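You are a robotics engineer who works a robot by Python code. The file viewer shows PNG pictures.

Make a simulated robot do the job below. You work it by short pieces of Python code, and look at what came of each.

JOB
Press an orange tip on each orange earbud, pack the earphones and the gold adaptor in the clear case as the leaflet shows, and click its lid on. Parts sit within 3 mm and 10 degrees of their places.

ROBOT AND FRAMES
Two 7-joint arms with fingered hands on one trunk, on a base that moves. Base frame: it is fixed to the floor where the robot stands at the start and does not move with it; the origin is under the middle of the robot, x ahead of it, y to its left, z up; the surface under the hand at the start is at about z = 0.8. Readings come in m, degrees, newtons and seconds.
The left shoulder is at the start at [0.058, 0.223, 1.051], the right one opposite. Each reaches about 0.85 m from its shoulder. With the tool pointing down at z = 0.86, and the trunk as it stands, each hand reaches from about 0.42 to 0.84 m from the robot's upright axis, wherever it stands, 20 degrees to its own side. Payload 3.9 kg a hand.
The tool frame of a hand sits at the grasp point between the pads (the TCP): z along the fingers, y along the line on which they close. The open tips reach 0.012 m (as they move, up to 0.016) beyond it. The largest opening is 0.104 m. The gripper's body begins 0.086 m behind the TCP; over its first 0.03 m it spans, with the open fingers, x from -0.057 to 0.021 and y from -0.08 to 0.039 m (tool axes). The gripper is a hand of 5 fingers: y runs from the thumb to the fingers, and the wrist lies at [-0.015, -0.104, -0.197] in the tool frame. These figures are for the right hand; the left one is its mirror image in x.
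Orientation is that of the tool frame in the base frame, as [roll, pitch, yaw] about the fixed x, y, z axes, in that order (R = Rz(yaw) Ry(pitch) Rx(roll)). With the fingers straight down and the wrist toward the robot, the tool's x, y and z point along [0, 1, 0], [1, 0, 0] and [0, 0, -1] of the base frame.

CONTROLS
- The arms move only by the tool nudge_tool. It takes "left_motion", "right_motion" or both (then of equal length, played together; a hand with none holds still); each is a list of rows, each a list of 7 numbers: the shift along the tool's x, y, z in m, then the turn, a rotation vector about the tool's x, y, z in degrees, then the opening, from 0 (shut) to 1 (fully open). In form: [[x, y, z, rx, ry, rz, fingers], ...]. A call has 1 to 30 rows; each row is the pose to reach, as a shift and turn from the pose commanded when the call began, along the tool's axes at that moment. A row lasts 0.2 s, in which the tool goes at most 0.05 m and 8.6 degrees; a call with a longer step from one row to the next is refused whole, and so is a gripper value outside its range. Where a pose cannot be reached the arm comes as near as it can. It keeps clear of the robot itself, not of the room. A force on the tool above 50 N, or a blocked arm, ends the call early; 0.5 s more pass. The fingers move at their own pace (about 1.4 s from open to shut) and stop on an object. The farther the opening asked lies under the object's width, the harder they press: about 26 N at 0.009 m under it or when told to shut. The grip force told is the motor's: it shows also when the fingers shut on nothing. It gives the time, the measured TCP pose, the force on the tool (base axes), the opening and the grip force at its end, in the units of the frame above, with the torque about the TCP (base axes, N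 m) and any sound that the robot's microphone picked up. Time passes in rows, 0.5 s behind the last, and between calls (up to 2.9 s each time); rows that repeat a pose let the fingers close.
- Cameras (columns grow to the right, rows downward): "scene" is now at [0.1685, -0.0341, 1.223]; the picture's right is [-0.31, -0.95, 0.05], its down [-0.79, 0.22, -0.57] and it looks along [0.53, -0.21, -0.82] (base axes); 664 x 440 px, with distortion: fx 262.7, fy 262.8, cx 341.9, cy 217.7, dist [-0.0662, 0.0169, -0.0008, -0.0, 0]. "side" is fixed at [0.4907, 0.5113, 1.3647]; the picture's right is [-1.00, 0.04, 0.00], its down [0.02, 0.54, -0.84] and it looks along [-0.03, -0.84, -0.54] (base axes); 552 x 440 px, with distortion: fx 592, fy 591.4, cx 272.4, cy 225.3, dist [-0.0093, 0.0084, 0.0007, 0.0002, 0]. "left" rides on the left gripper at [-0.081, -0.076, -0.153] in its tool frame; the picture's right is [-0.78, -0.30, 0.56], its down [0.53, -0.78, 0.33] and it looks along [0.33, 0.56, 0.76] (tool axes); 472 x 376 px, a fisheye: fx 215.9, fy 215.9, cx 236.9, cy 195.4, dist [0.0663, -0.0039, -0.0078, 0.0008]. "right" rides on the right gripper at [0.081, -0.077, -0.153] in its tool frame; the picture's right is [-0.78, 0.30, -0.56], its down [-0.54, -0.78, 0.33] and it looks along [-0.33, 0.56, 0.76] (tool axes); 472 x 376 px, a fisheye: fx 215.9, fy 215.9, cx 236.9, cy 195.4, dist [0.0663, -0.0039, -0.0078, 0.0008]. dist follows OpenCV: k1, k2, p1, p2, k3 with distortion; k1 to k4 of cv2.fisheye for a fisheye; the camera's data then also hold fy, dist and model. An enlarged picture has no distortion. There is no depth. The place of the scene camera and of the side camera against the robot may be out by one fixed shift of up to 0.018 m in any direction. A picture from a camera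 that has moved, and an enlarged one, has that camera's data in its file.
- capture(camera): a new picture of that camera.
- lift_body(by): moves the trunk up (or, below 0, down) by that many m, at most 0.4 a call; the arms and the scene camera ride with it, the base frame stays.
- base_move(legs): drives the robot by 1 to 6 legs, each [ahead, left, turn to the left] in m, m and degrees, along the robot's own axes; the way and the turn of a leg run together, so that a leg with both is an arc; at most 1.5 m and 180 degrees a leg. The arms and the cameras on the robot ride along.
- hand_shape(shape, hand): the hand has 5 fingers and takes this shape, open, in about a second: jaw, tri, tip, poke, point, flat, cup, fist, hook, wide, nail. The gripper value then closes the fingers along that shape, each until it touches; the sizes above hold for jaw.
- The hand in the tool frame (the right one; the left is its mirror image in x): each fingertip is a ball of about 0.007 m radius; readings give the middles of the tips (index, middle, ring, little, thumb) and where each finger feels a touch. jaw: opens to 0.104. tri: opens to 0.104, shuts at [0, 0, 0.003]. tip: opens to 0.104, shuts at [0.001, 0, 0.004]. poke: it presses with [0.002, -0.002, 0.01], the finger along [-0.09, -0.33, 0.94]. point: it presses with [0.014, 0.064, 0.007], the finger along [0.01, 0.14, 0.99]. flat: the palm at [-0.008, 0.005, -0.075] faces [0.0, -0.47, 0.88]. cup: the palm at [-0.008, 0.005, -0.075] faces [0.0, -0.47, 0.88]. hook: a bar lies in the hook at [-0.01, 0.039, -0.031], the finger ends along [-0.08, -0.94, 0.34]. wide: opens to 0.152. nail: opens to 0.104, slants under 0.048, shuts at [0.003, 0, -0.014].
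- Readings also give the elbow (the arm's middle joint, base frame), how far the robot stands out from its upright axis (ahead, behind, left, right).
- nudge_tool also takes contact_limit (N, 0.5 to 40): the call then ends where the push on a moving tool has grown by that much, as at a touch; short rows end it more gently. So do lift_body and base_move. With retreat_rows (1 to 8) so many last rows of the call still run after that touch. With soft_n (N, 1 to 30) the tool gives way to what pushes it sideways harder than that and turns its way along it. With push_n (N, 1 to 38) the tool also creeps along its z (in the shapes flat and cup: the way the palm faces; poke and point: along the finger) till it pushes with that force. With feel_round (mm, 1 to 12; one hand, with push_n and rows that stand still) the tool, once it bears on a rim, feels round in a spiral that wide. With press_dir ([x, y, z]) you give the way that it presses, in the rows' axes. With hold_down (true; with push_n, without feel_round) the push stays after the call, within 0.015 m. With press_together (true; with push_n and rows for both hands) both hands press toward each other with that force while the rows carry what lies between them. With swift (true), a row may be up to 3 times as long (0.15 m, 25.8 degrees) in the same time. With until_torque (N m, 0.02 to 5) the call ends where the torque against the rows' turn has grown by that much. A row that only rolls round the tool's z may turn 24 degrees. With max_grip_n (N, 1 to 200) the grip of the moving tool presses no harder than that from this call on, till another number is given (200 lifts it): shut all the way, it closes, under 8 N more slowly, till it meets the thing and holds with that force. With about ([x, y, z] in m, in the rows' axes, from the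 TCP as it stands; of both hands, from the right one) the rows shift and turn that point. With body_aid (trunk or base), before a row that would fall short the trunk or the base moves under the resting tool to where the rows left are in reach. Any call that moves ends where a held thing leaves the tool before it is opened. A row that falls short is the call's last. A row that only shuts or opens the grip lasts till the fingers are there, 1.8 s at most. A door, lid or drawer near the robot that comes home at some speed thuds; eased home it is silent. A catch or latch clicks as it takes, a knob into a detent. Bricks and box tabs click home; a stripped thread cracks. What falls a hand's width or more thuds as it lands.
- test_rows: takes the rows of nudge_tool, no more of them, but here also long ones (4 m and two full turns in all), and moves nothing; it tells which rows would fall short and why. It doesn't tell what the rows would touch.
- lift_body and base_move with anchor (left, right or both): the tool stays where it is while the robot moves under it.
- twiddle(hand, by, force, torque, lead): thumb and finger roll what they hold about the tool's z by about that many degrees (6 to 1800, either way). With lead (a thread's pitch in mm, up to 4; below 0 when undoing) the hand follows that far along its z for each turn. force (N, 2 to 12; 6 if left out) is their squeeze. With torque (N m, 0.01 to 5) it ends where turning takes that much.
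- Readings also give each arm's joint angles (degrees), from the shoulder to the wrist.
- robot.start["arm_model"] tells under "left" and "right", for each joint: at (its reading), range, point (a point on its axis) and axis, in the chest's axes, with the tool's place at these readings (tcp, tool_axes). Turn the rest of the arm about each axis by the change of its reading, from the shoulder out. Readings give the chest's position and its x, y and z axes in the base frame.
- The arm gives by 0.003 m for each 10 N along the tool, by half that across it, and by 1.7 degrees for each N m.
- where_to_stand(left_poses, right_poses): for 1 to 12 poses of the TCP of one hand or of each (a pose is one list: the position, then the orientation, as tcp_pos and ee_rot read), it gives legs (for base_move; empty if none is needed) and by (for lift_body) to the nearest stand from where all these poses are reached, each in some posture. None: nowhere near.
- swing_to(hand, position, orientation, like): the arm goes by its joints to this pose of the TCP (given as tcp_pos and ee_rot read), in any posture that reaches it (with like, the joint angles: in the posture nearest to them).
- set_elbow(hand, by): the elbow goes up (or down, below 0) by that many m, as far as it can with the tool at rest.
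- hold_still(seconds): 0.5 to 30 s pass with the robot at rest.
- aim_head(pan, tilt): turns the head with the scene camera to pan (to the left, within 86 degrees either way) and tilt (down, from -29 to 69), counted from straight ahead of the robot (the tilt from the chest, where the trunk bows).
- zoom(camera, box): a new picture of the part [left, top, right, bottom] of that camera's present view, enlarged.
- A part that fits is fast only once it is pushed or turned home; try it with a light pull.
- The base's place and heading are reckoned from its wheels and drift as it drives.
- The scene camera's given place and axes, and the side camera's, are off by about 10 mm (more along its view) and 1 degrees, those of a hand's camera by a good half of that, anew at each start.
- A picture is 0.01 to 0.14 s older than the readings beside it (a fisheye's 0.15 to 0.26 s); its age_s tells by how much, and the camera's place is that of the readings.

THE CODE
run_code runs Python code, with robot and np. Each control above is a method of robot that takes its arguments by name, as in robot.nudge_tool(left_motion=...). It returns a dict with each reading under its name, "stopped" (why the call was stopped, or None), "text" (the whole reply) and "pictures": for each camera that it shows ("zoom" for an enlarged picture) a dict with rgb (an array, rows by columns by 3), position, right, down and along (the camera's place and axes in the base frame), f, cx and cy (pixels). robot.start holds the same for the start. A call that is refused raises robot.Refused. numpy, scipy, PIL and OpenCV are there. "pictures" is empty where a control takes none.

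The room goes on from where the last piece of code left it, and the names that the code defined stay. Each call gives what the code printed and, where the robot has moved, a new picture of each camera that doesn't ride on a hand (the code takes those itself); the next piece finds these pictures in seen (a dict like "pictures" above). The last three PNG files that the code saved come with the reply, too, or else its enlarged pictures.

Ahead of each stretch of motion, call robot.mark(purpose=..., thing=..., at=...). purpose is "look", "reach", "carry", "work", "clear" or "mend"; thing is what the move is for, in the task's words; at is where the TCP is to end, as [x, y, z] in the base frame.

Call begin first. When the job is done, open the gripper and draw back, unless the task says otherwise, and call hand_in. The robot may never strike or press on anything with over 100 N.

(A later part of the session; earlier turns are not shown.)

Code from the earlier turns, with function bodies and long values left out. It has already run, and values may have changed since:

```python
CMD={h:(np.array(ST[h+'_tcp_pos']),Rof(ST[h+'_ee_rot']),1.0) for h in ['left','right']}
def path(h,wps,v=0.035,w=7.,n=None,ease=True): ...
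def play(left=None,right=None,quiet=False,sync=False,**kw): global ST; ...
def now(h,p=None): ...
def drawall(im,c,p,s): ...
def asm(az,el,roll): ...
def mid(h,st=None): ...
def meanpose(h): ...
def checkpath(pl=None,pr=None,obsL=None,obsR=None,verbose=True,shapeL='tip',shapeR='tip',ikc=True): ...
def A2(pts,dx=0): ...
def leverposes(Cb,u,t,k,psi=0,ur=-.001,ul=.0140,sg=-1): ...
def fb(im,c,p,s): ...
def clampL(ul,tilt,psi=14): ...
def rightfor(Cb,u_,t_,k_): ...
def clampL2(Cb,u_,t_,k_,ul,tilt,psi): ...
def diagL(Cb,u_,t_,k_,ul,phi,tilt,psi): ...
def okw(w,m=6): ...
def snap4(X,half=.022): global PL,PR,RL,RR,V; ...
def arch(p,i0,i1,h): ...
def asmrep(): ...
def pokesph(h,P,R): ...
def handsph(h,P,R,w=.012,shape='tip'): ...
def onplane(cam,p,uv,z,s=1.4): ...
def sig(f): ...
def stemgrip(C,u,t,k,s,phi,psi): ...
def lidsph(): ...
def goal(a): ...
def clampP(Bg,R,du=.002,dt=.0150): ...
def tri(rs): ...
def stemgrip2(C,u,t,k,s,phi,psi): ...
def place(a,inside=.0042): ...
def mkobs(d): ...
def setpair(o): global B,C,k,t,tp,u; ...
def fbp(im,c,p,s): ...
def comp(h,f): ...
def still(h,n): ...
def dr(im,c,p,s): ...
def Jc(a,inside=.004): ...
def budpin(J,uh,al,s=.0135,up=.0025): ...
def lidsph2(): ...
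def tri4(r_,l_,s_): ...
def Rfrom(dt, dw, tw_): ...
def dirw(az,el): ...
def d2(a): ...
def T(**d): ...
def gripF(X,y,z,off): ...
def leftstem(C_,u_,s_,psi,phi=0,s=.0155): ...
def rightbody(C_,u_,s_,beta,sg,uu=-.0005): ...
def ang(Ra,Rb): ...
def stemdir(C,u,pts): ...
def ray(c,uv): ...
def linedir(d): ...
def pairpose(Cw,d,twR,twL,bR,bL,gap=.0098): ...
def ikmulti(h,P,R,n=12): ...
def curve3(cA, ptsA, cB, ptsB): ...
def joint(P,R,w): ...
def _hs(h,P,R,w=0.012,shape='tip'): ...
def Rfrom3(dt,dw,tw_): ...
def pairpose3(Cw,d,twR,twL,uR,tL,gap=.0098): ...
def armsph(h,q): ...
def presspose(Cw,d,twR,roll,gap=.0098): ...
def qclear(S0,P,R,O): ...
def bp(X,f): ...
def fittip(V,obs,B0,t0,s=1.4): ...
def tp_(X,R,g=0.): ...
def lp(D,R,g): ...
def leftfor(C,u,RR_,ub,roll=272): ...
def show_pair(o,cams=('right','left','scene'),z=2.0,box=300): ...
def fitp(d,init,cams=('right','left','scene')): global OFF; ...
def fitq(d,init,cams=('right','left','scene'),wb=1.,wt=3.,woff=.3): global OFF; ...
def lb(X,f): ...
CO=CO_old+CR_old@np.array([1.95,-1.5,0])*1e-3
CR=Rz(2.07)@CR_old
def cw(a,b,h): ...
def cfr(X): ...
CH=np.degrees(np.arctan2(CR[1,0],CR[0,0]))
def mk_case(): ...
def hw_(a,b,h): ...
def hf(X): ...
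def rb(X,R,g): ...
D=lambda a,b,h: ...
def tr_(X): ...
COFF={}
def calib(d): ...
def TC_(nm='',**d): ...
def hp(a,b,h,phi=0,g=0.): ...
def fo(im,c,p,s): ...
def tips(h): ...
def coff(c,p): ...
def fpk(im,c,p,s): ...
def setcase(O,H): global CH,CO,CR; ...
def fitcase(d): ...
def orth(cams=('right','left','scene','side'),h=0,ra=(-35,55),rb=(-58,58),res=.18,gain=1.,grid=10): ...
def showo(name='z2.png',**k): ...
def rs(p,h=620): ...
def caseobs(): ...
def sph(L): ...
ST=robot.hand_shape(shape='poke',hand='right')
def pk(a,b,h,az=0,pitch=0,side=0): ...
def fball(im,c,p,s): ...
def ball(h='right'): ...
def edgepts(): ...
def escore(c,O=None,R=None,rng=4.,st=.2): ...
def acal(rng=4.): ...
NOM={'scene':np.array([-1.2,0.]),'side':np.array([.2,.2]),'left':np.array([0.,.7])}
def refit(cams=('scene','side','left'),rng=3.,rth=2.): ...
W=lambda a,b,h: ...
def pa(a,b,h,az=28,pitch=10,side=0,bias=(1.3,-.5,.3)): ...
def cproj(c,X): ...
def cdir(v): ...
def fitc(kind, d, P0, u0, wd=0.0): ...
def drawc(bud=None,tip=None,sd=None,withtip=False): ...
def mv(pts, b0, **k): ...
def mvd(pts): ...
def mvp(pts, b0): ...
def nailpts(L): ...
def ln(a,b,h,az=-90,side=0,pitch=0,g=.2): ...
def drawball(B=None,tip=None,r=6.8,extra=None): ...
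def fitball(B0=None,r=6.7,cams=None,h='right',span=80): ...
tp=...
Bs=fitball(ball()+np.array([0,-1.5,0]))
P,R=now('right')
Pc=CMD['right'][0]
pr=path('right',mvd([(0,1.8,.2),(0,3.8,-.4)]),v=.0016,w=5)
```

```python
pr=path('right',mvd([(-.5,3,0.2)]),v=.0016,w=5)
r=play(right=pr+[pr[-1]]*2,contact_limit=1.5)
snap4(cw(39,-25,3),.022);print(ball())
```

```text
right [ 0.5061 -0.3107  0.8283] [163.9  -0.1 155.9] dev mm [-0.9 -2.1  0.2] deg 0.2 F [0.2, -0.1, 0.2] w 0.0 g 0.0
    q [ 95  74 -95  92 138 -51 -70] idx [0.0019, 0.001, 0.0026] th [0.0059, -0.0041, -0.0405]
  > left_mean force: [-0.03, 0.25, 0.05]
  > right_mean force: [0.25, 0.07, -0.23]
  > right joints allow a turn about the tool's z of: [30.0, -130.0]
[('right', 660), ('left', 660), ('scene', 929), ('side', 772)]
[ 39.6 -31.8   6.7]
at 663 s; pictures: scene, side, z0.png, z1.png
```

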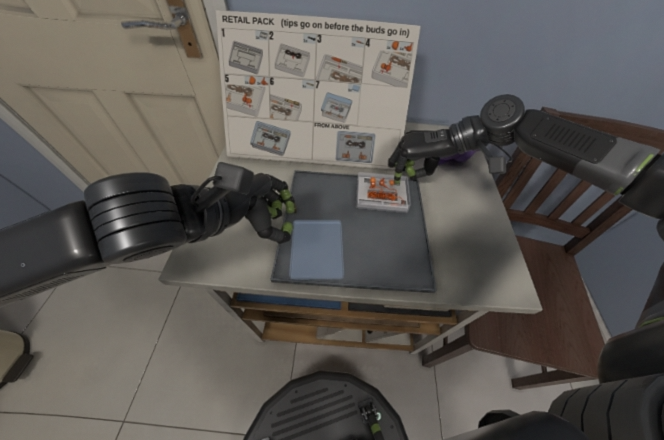

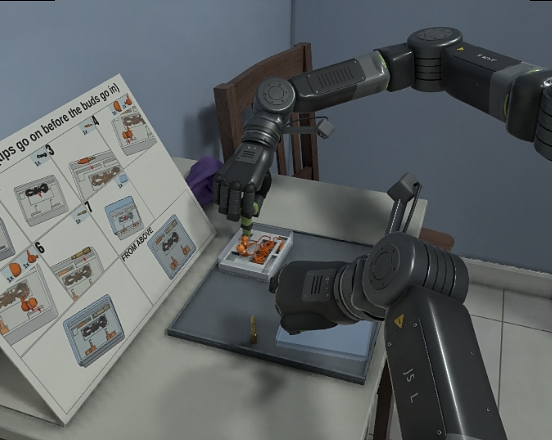

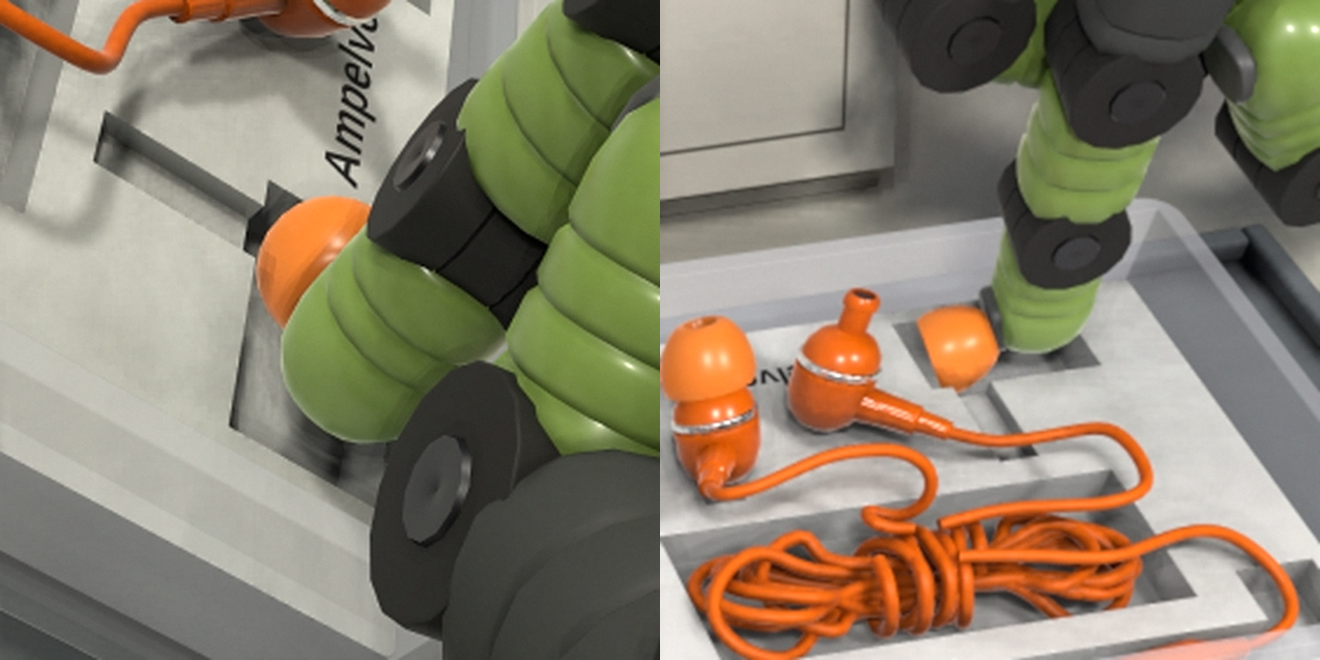

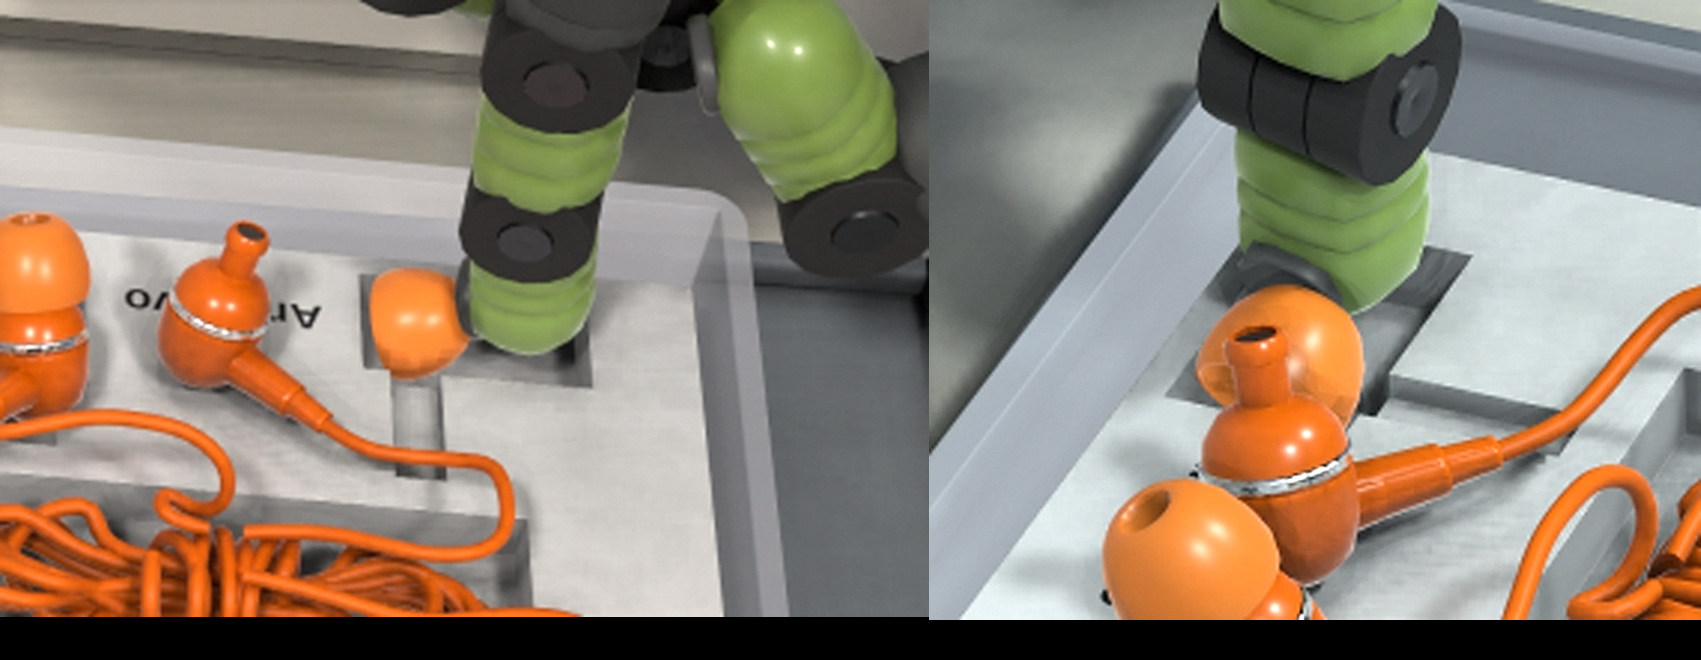

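```python
tp=fitc('tip',{'scene':{'sil':[(370,305),(374,280),(392,269),(420,270),(445,283),(466,345),(450,363),(420,378),(392,372),(377,345)]},
'left':{'sil':[(917,323),(930,310),(955,306),(978,311),(992,328),(997,352),(984,375),(965,388),(927,352)]},
'side':{'sil':[(1197,365),(1205,335),(1232,302),(1275,285),(1320,295),(1350,325),(1363,370),(1357,410),(1205,392)]}},(39.8,-19,0),(0,-.87,.5))
drawball(np.array([40.3,-33,7]),tip=tp)
```

```text
tip [ 40.7 -19.1  -1.7] [-0.089 -0.822  0.563] rms 2.02
[('right', 660), ('left', 660), ('scene', 929), ('side', 772)]
at 663 s; pictures: z0.png, z1.png
```

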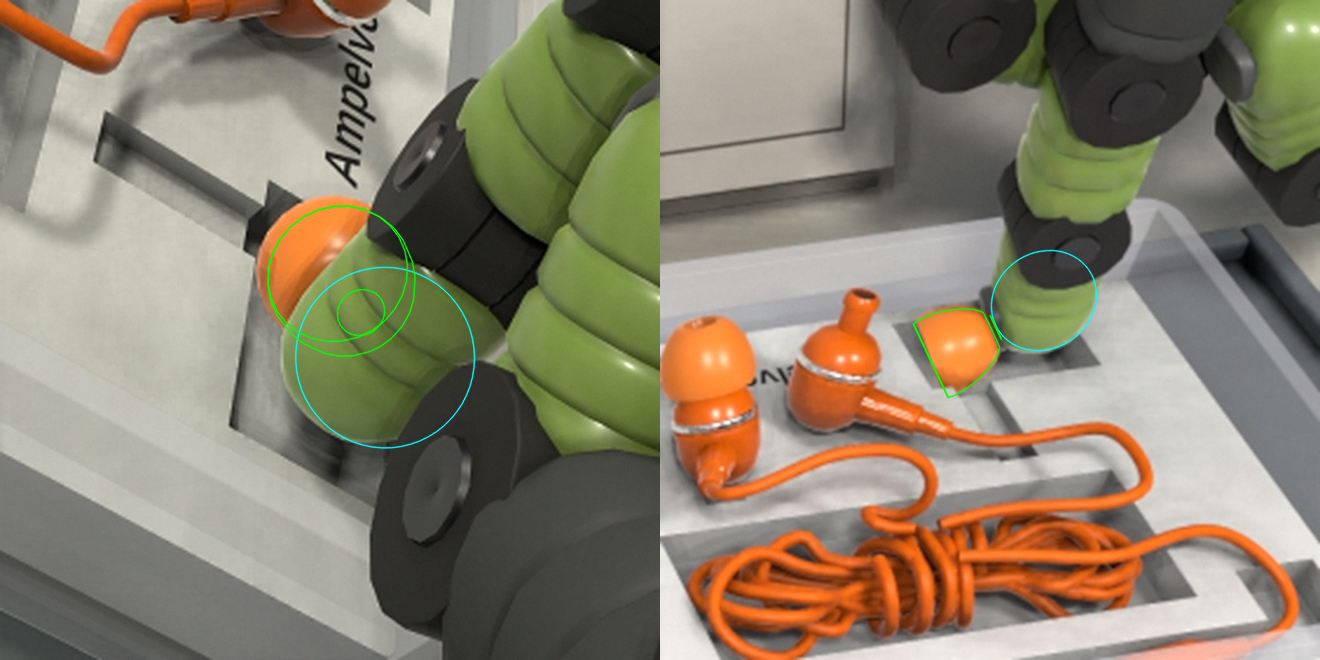

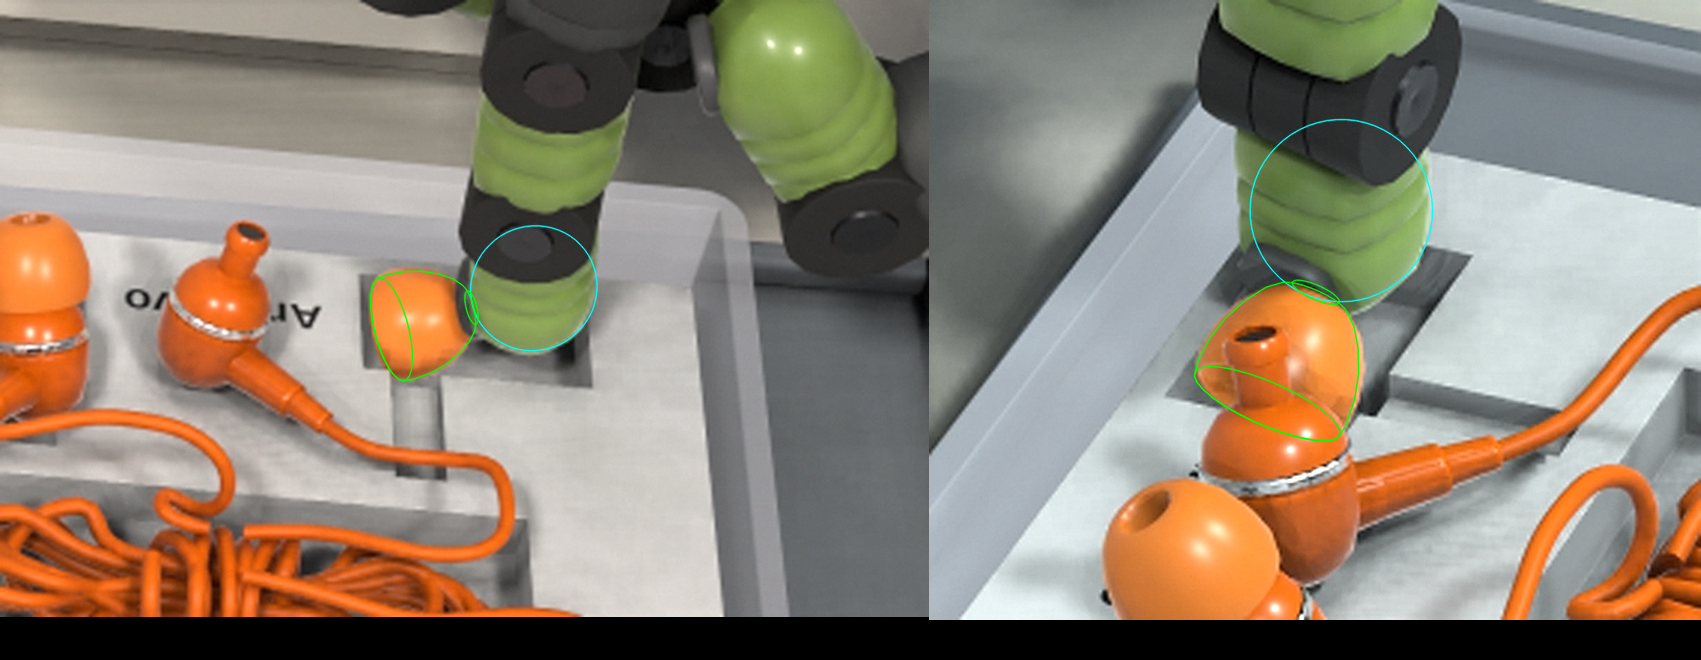

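```python
pr=path('right',mvd([(-.3,1.8,.4),(-.6,4.5,1.0),(-1,7.5,1.5)]),v=.0014,w=5)
r=play(right=pr+[pr[-1]]*2,contact_limit=1.5)
snap4(cw(39,-16,3),.022);print(ball())
```

```text
right [ 0.5095 -0.3031  0.8311] [163.9  -0.1 156. ] dev mm [ 0.6 -1.8  1.5] deg 0.1 F [-0.8, -0.2, -0.7] w 0.0 g 0.1
    q [ 95  73 -95  93 137 -50 -68] idx [0.0019, 0.001, 0.0026] th [0.0059, -0.0041, -0.0405]
  > left_mean force: [0.03, 0.37, -0.23]
  > right_mean force: [-0.25, 0.24, 0.3]
  > right joints allow a turn about the tool's z of: [30.0, -130.0]
[('right', 660), ('left', 660), ('scene', 929), ('side', 772)]
[ 39.  -23.7   8.4]
at 665 s; pictures: scene, side, z0.png, z1.png
```

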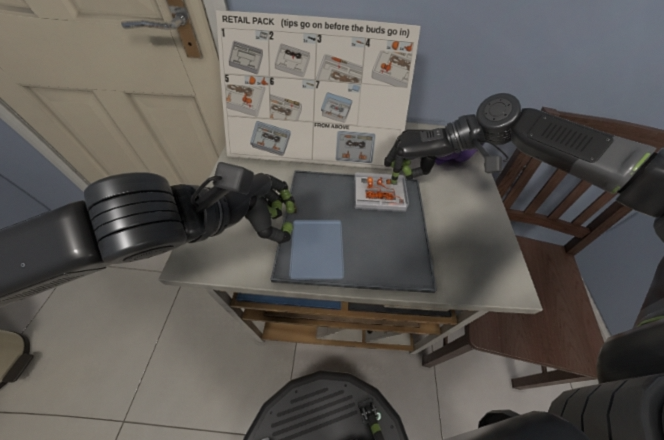

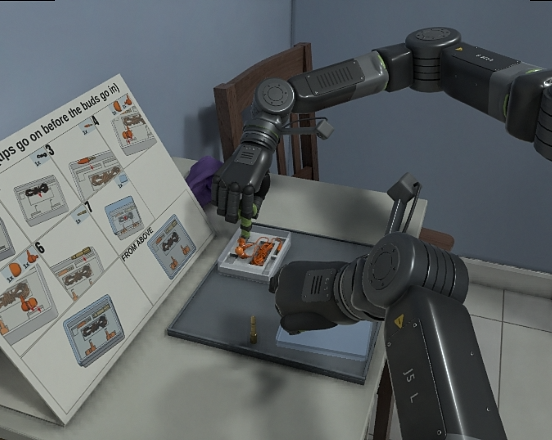

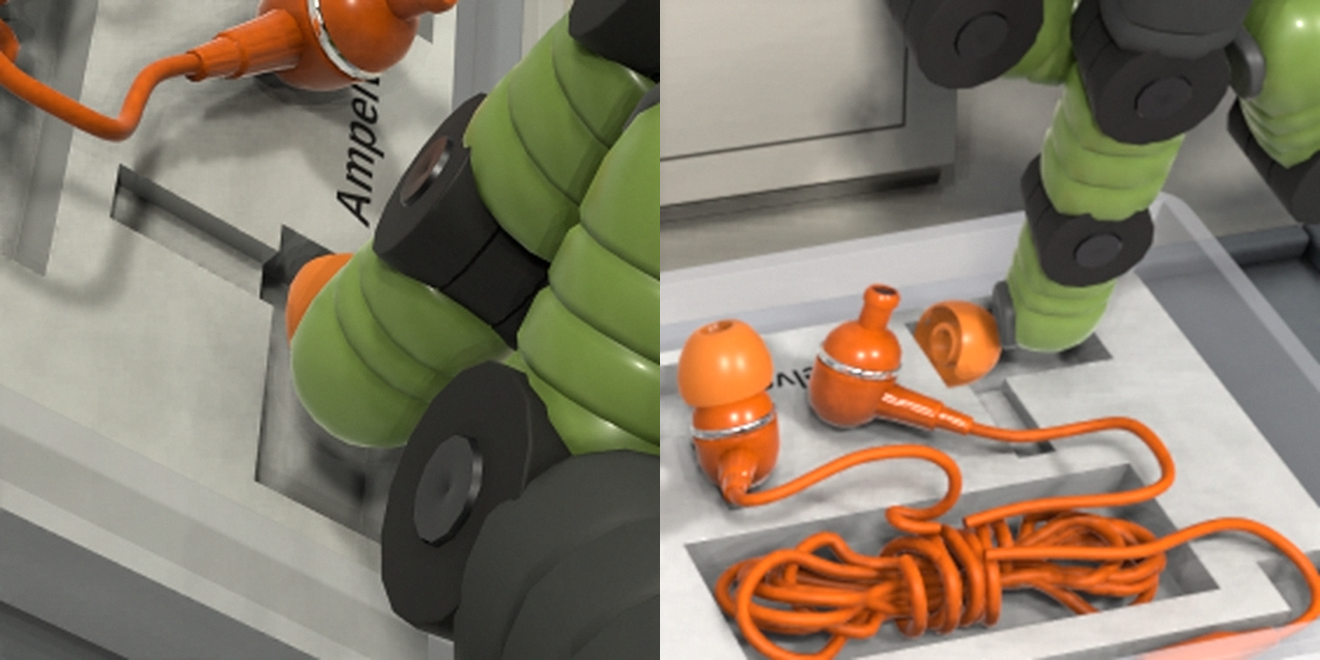

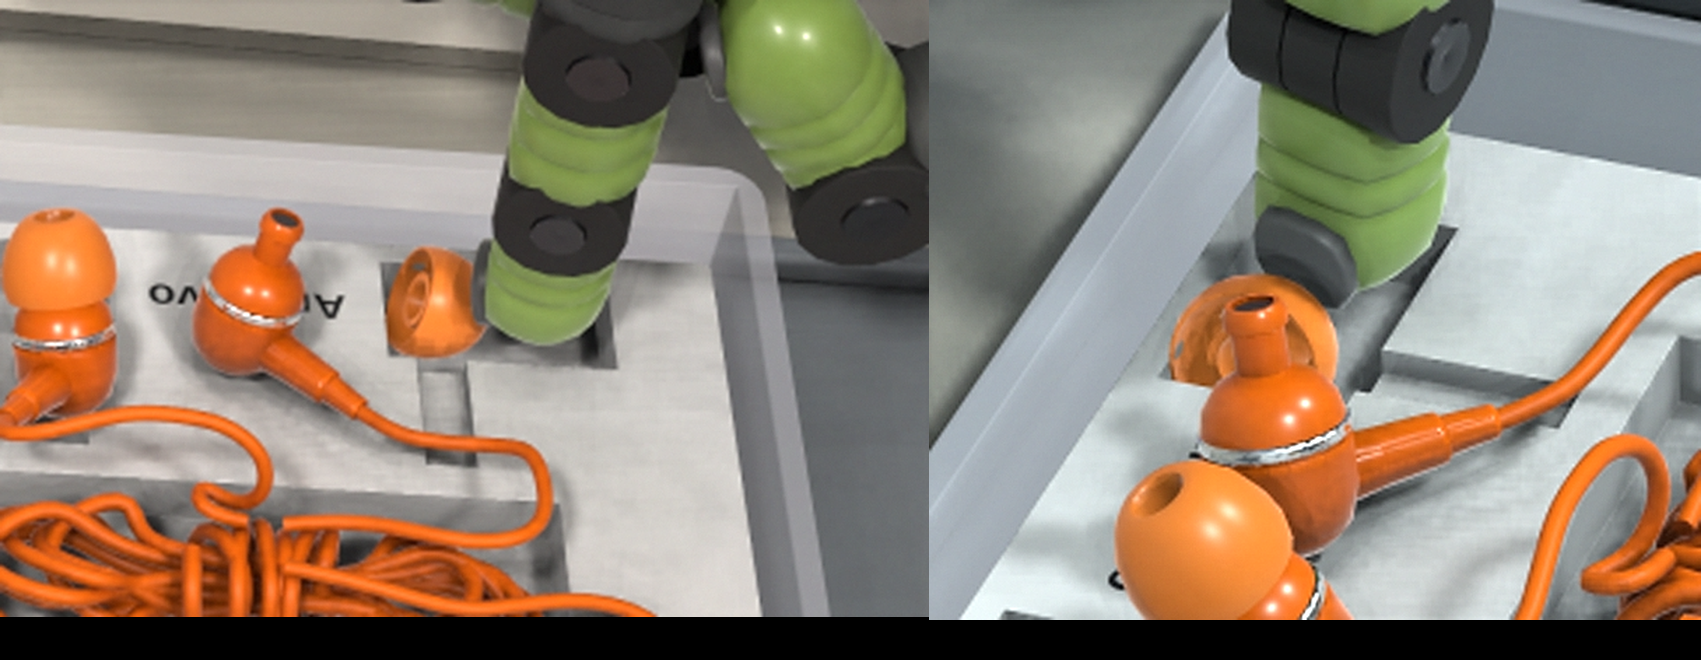

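```python
setcase(CO+CR@np.array([0,4.,0])*1e-3,CH+1.5)
refit(rng=4.5,rth=3.)
tp=fitc('tip',{'scene':{'sil':[(388,315),(397,275),(412,252),(435,248),(462,260),(483,330),(465,347),(430,358),(400,350)],'basering':[(420,250),(433,285),(425,325),(400,350)]},
'left':{'sil':[(916,335),(925,312),(950,300),(980,308),(997,330),(998,355),(985,375),(955,385)],'basering':[(950,305),(963,335),(958,365)]},
'side':{'sil':[(1171,360),(1180,318),(1210,285),(1255,275),(1310,295),(1335,330),(1337,365)]}},(40,-18,1),(0,-.94,-.35))
TC_('nail low',left=(1008,346),scene=(484,322),side=(1312,298))
TC_('nail top',left=(1002,282),scene=(487,240),side=(1305,215))
print(ball());drawball(np.array([40.3,-32,7]),tip=tp)
```

```text
case moved [0.6  0.95 0.88] score 84 CH -19.7
offsets right [ 1.  -2.6] (17) | left [0.  0.6] (49) | scene [-1.  0.] (24) | side [0.4 0. ] (9)
tip [ 41.5 -18.2   0.2] [-0.01  -0.984 -0.179] rms 2.01
nail low [ 38.8 -27.    0.6] [-0.5 -0.2  0.5 -0.4  0.6  0.5]
nail top [ 39.4 -23.9  11.3] [ 0.7  0.4 -0.8  0.5 -0.8 -0.7]
[ 37.2 -30.3   8.4]
[('right', 660), ('left', 660), ('scene', 929), ('side', 772)]
at 665 s; pictures: z0.png, z1.png
```

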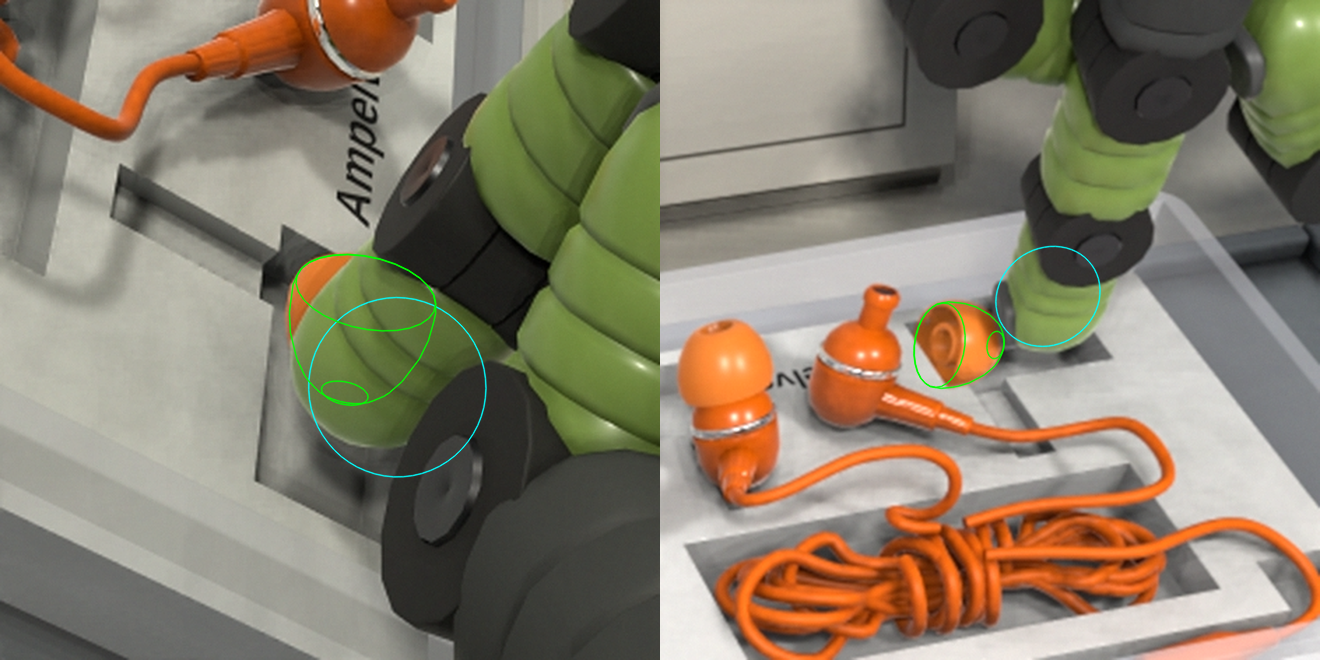

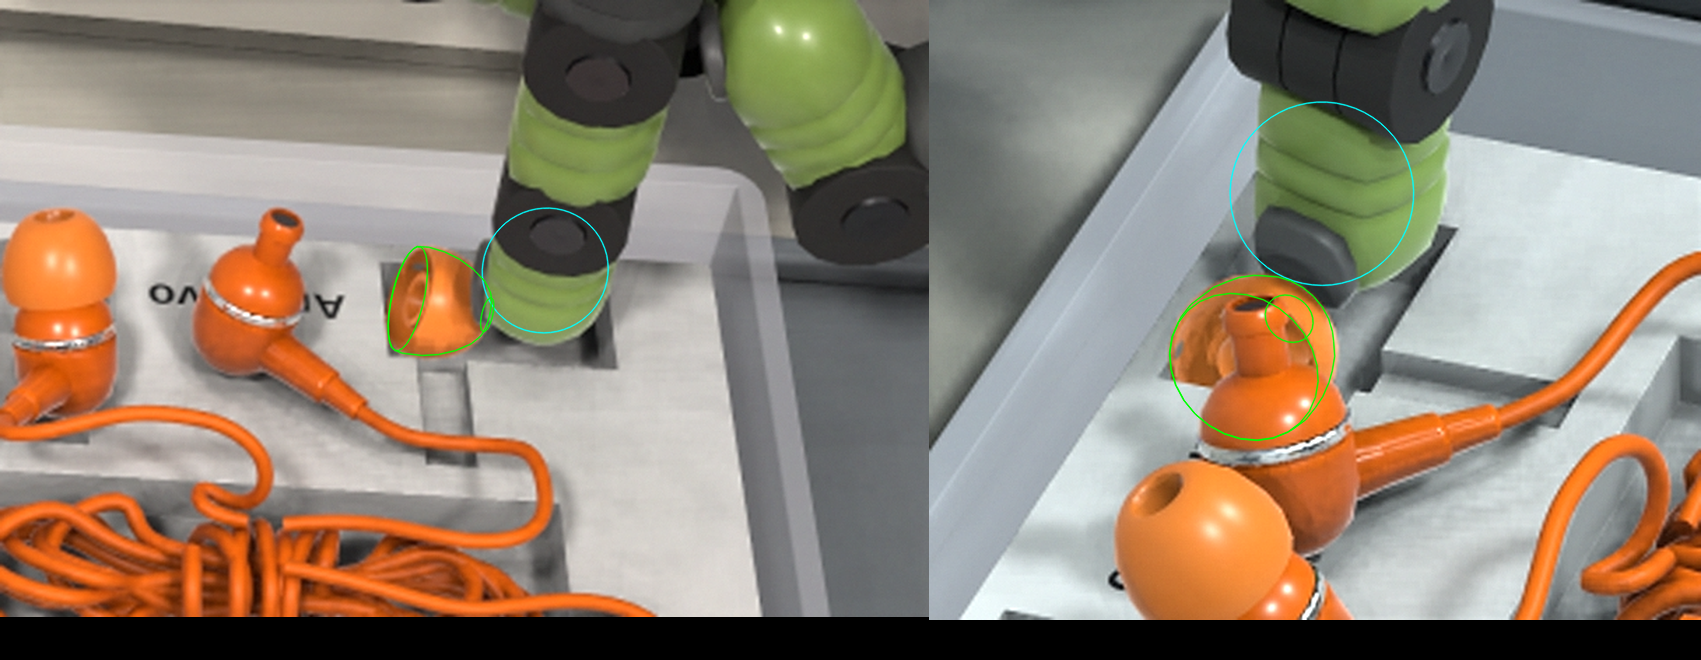

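```python
pr=path('right',mvd([(1.2,-3,-.5),(1.8,-3.3,-4.2)]),v=.0016,w=5)
r=play(right=pr+[pr[-1]]*2,contact_limit=1.2)
snap4(cw(40,-22,3),.022);print(ball())
```

```text
right [ 0.5096 -0.3058  0.8268] [163.9  -0.1 155.9] dev mm [ 0.1 -0.8  1.4] deg 0.2 F [-0.1, -0.8, 0.3] w 0.0 g 0.0
    q [ 95  73 -95  92 137 -50 -69] idx [0.0021, 0.0003, 0.0033] th [0.0059, -0.0041, -0.0405]
  > left_mean force: [0.33, 0.45, 0.24]
  > right_mean force: [0.73, -0.21, 0.26]
  > right_touch: [[0.0068, -0.0019, 0.0057], -, -, -, -]
  > right joints allow a turn about the tool's z of: [30.0, -130.0]
[('right', 660), ('left', 660), ('scene', 929), ('side', 772)]
[ 37.2 -33.1   5. ]
at 667 s; pictures: scene, side, z0.png, z1.png
```

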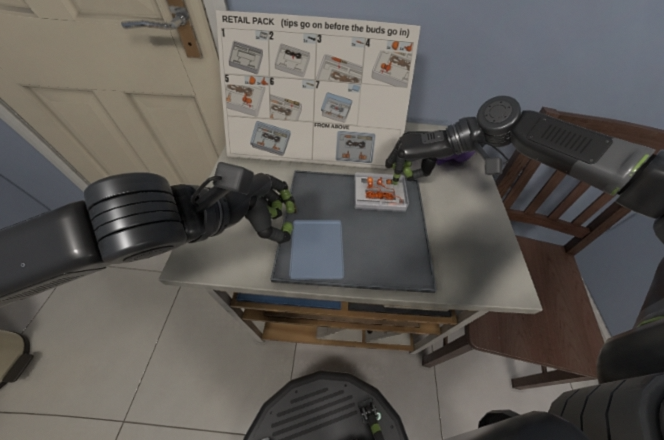

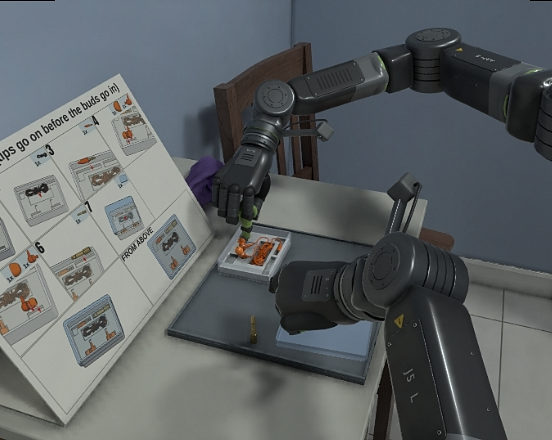

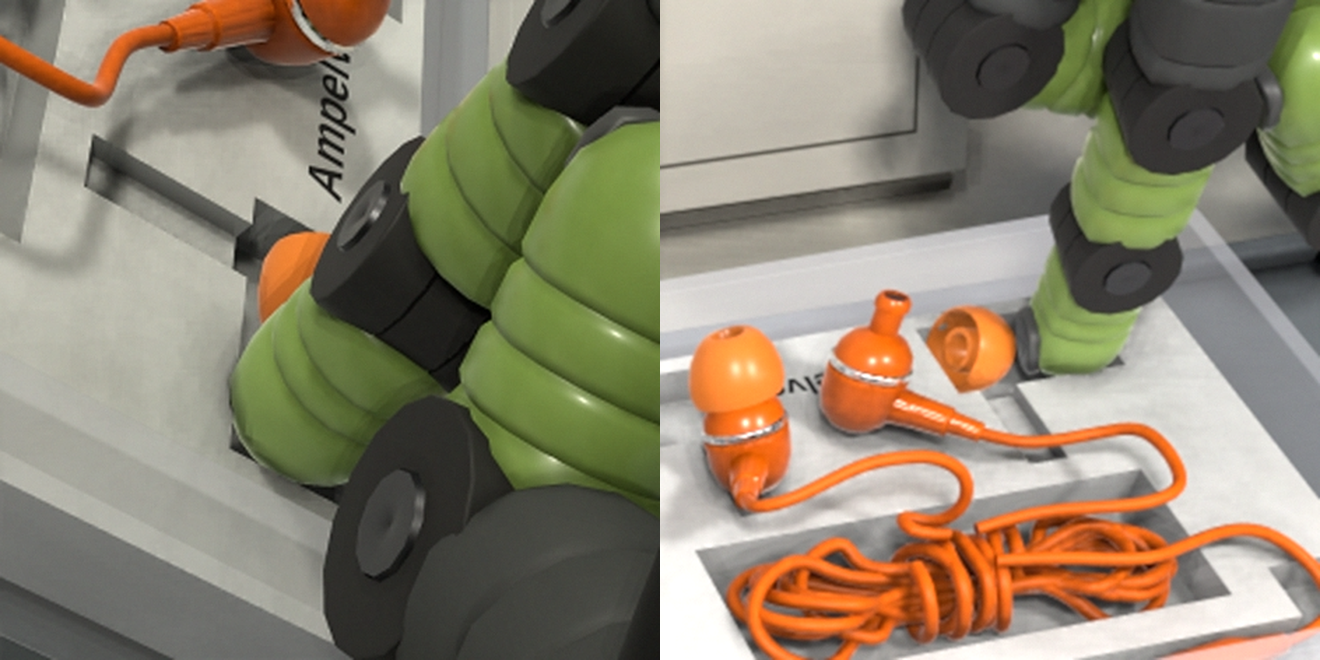

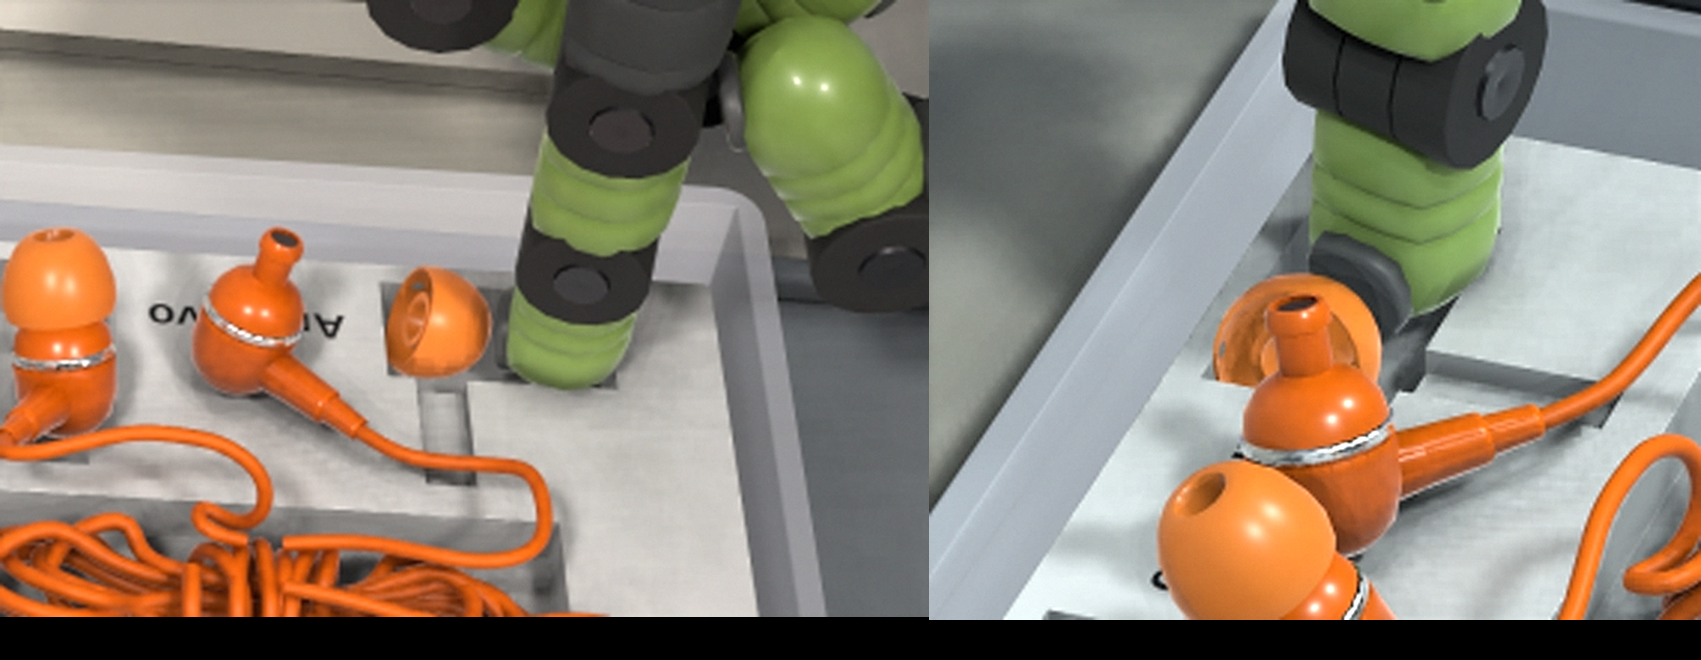

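```python
pr=path('right',mvd([(1.8,1.2,0.3),(2.0,3.5,.8)]),v=.0014,w=5)
r=play(right=pr+[pr[-1]]*2,contact_limit=1.5)
snap4(cw(40,-22,3),.022);print(ball())
```

```text
right [ 0.5125 -0.3033  0.827 ] [163.9  -0.1 155.9] dev mm [-0.1 -0.9  0.8] deg 0.2 F [-0.4, 0.2, 0.5] w 0.0 g 0.0
    q [ 95  73 -95  92 137 -50 -69] idx [0.0018, 0.001, 0.0038] th [0.0059, -0.0041, -0.0405]
  > left_mean force: [0.1, -0.13, -0.13]
  > right_mean force: [0.28, 0.25, -0.25]
  > right joints allow a turn about the tool's z of: [30.0, -130.0]
[('right', 660), ('left', 660), ('scene', 929), ('side', 772)]
[ 39.9 -30.3   3.5]
at 668 s; pictures: scene, side, z0.png, z1.png
```

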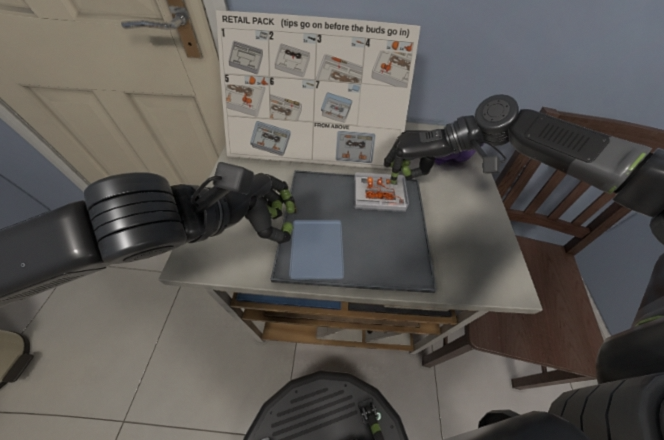

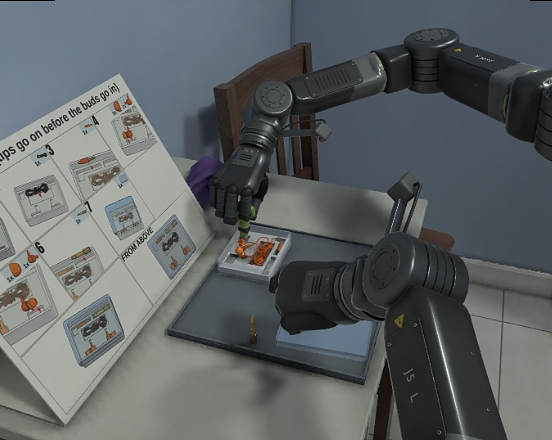

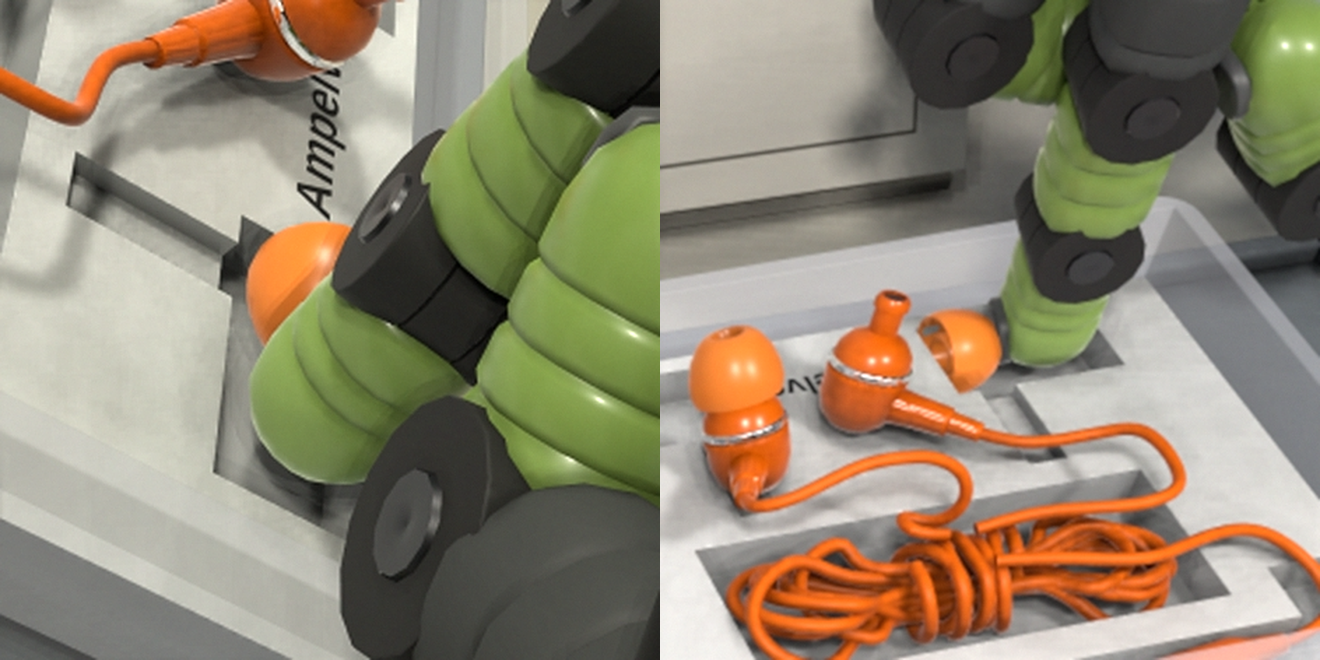

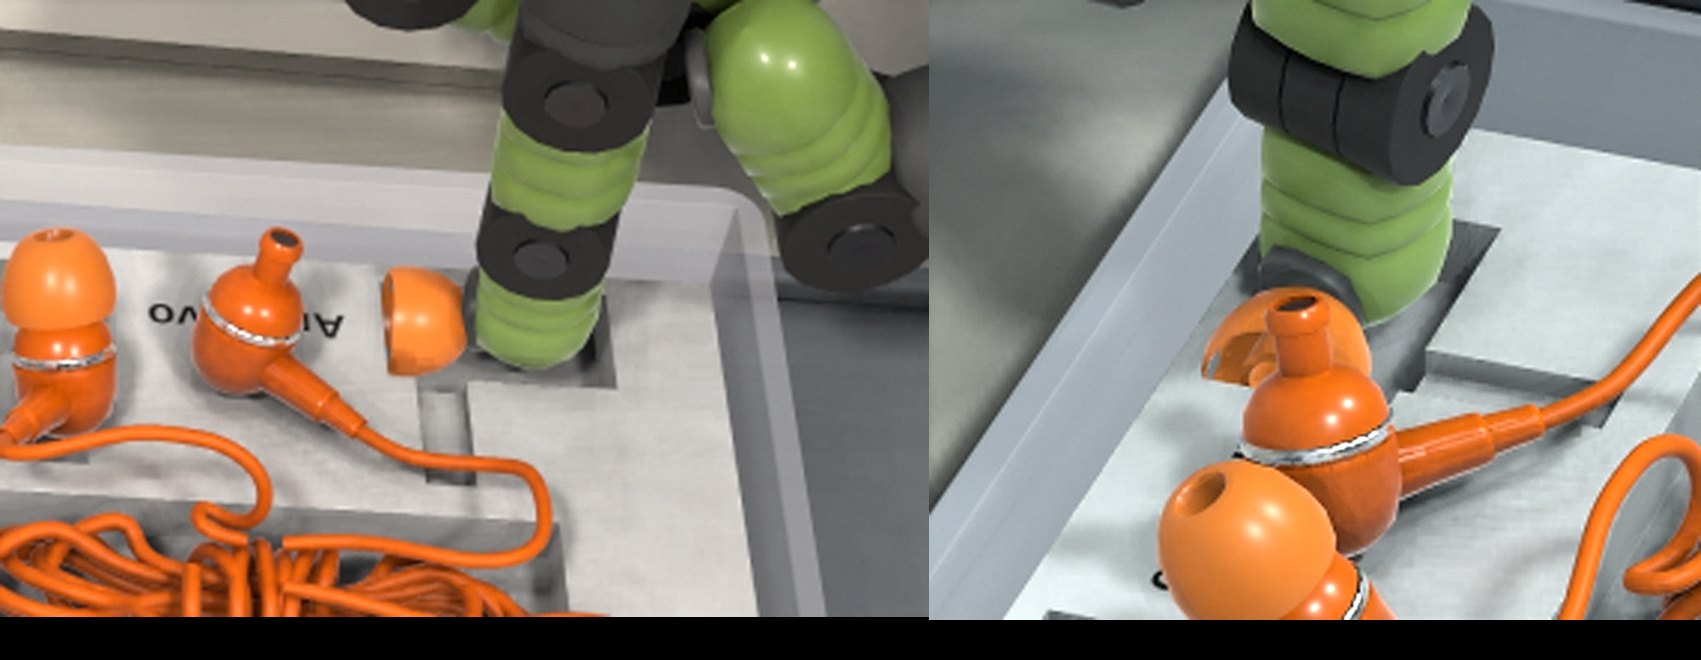

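```python
pr=path('right',mvd([(0,1.0,2.0),(0,2.3,4.2),(0,3.8,5.8)]),v=.0012,w=5)
r=play(right=pr+[pr[-1]]*2,contact_limit=2)
snap4(cw(40,-19,3),.022);print(ball())
```

```text
right [ 0.5147 -0.2983  0.8331] [163.9  -0.1 155.9] dev mm [0.9 0.5 1.1] deg 0.2 F [-0.4, 0.0, -0.2] w 0.0 g 0.1
    q [ 95  72 -95  92 137 -50 -68] idx [0.0023, 0.0, 0.0035] th [0.0059, -0.0041, -0.0405]
  > left_mean force: [-0.23, -0.4, -0.04]
  > right_mean force: [-0.55, -0.28, 0.15]
  > right_touch: [[0.0046, 0.0027, 0.0102], -, -, -, -]
  > right joints allow a turn about the tool's z of: [30.0, -130.0]
[('right', 660), ('left', 660), ('scene', 929), ('side', 772)]
[ 39.2 -26.3   9.2]
at 670 s; pictures: scene, side, z0.png, z1.png
```

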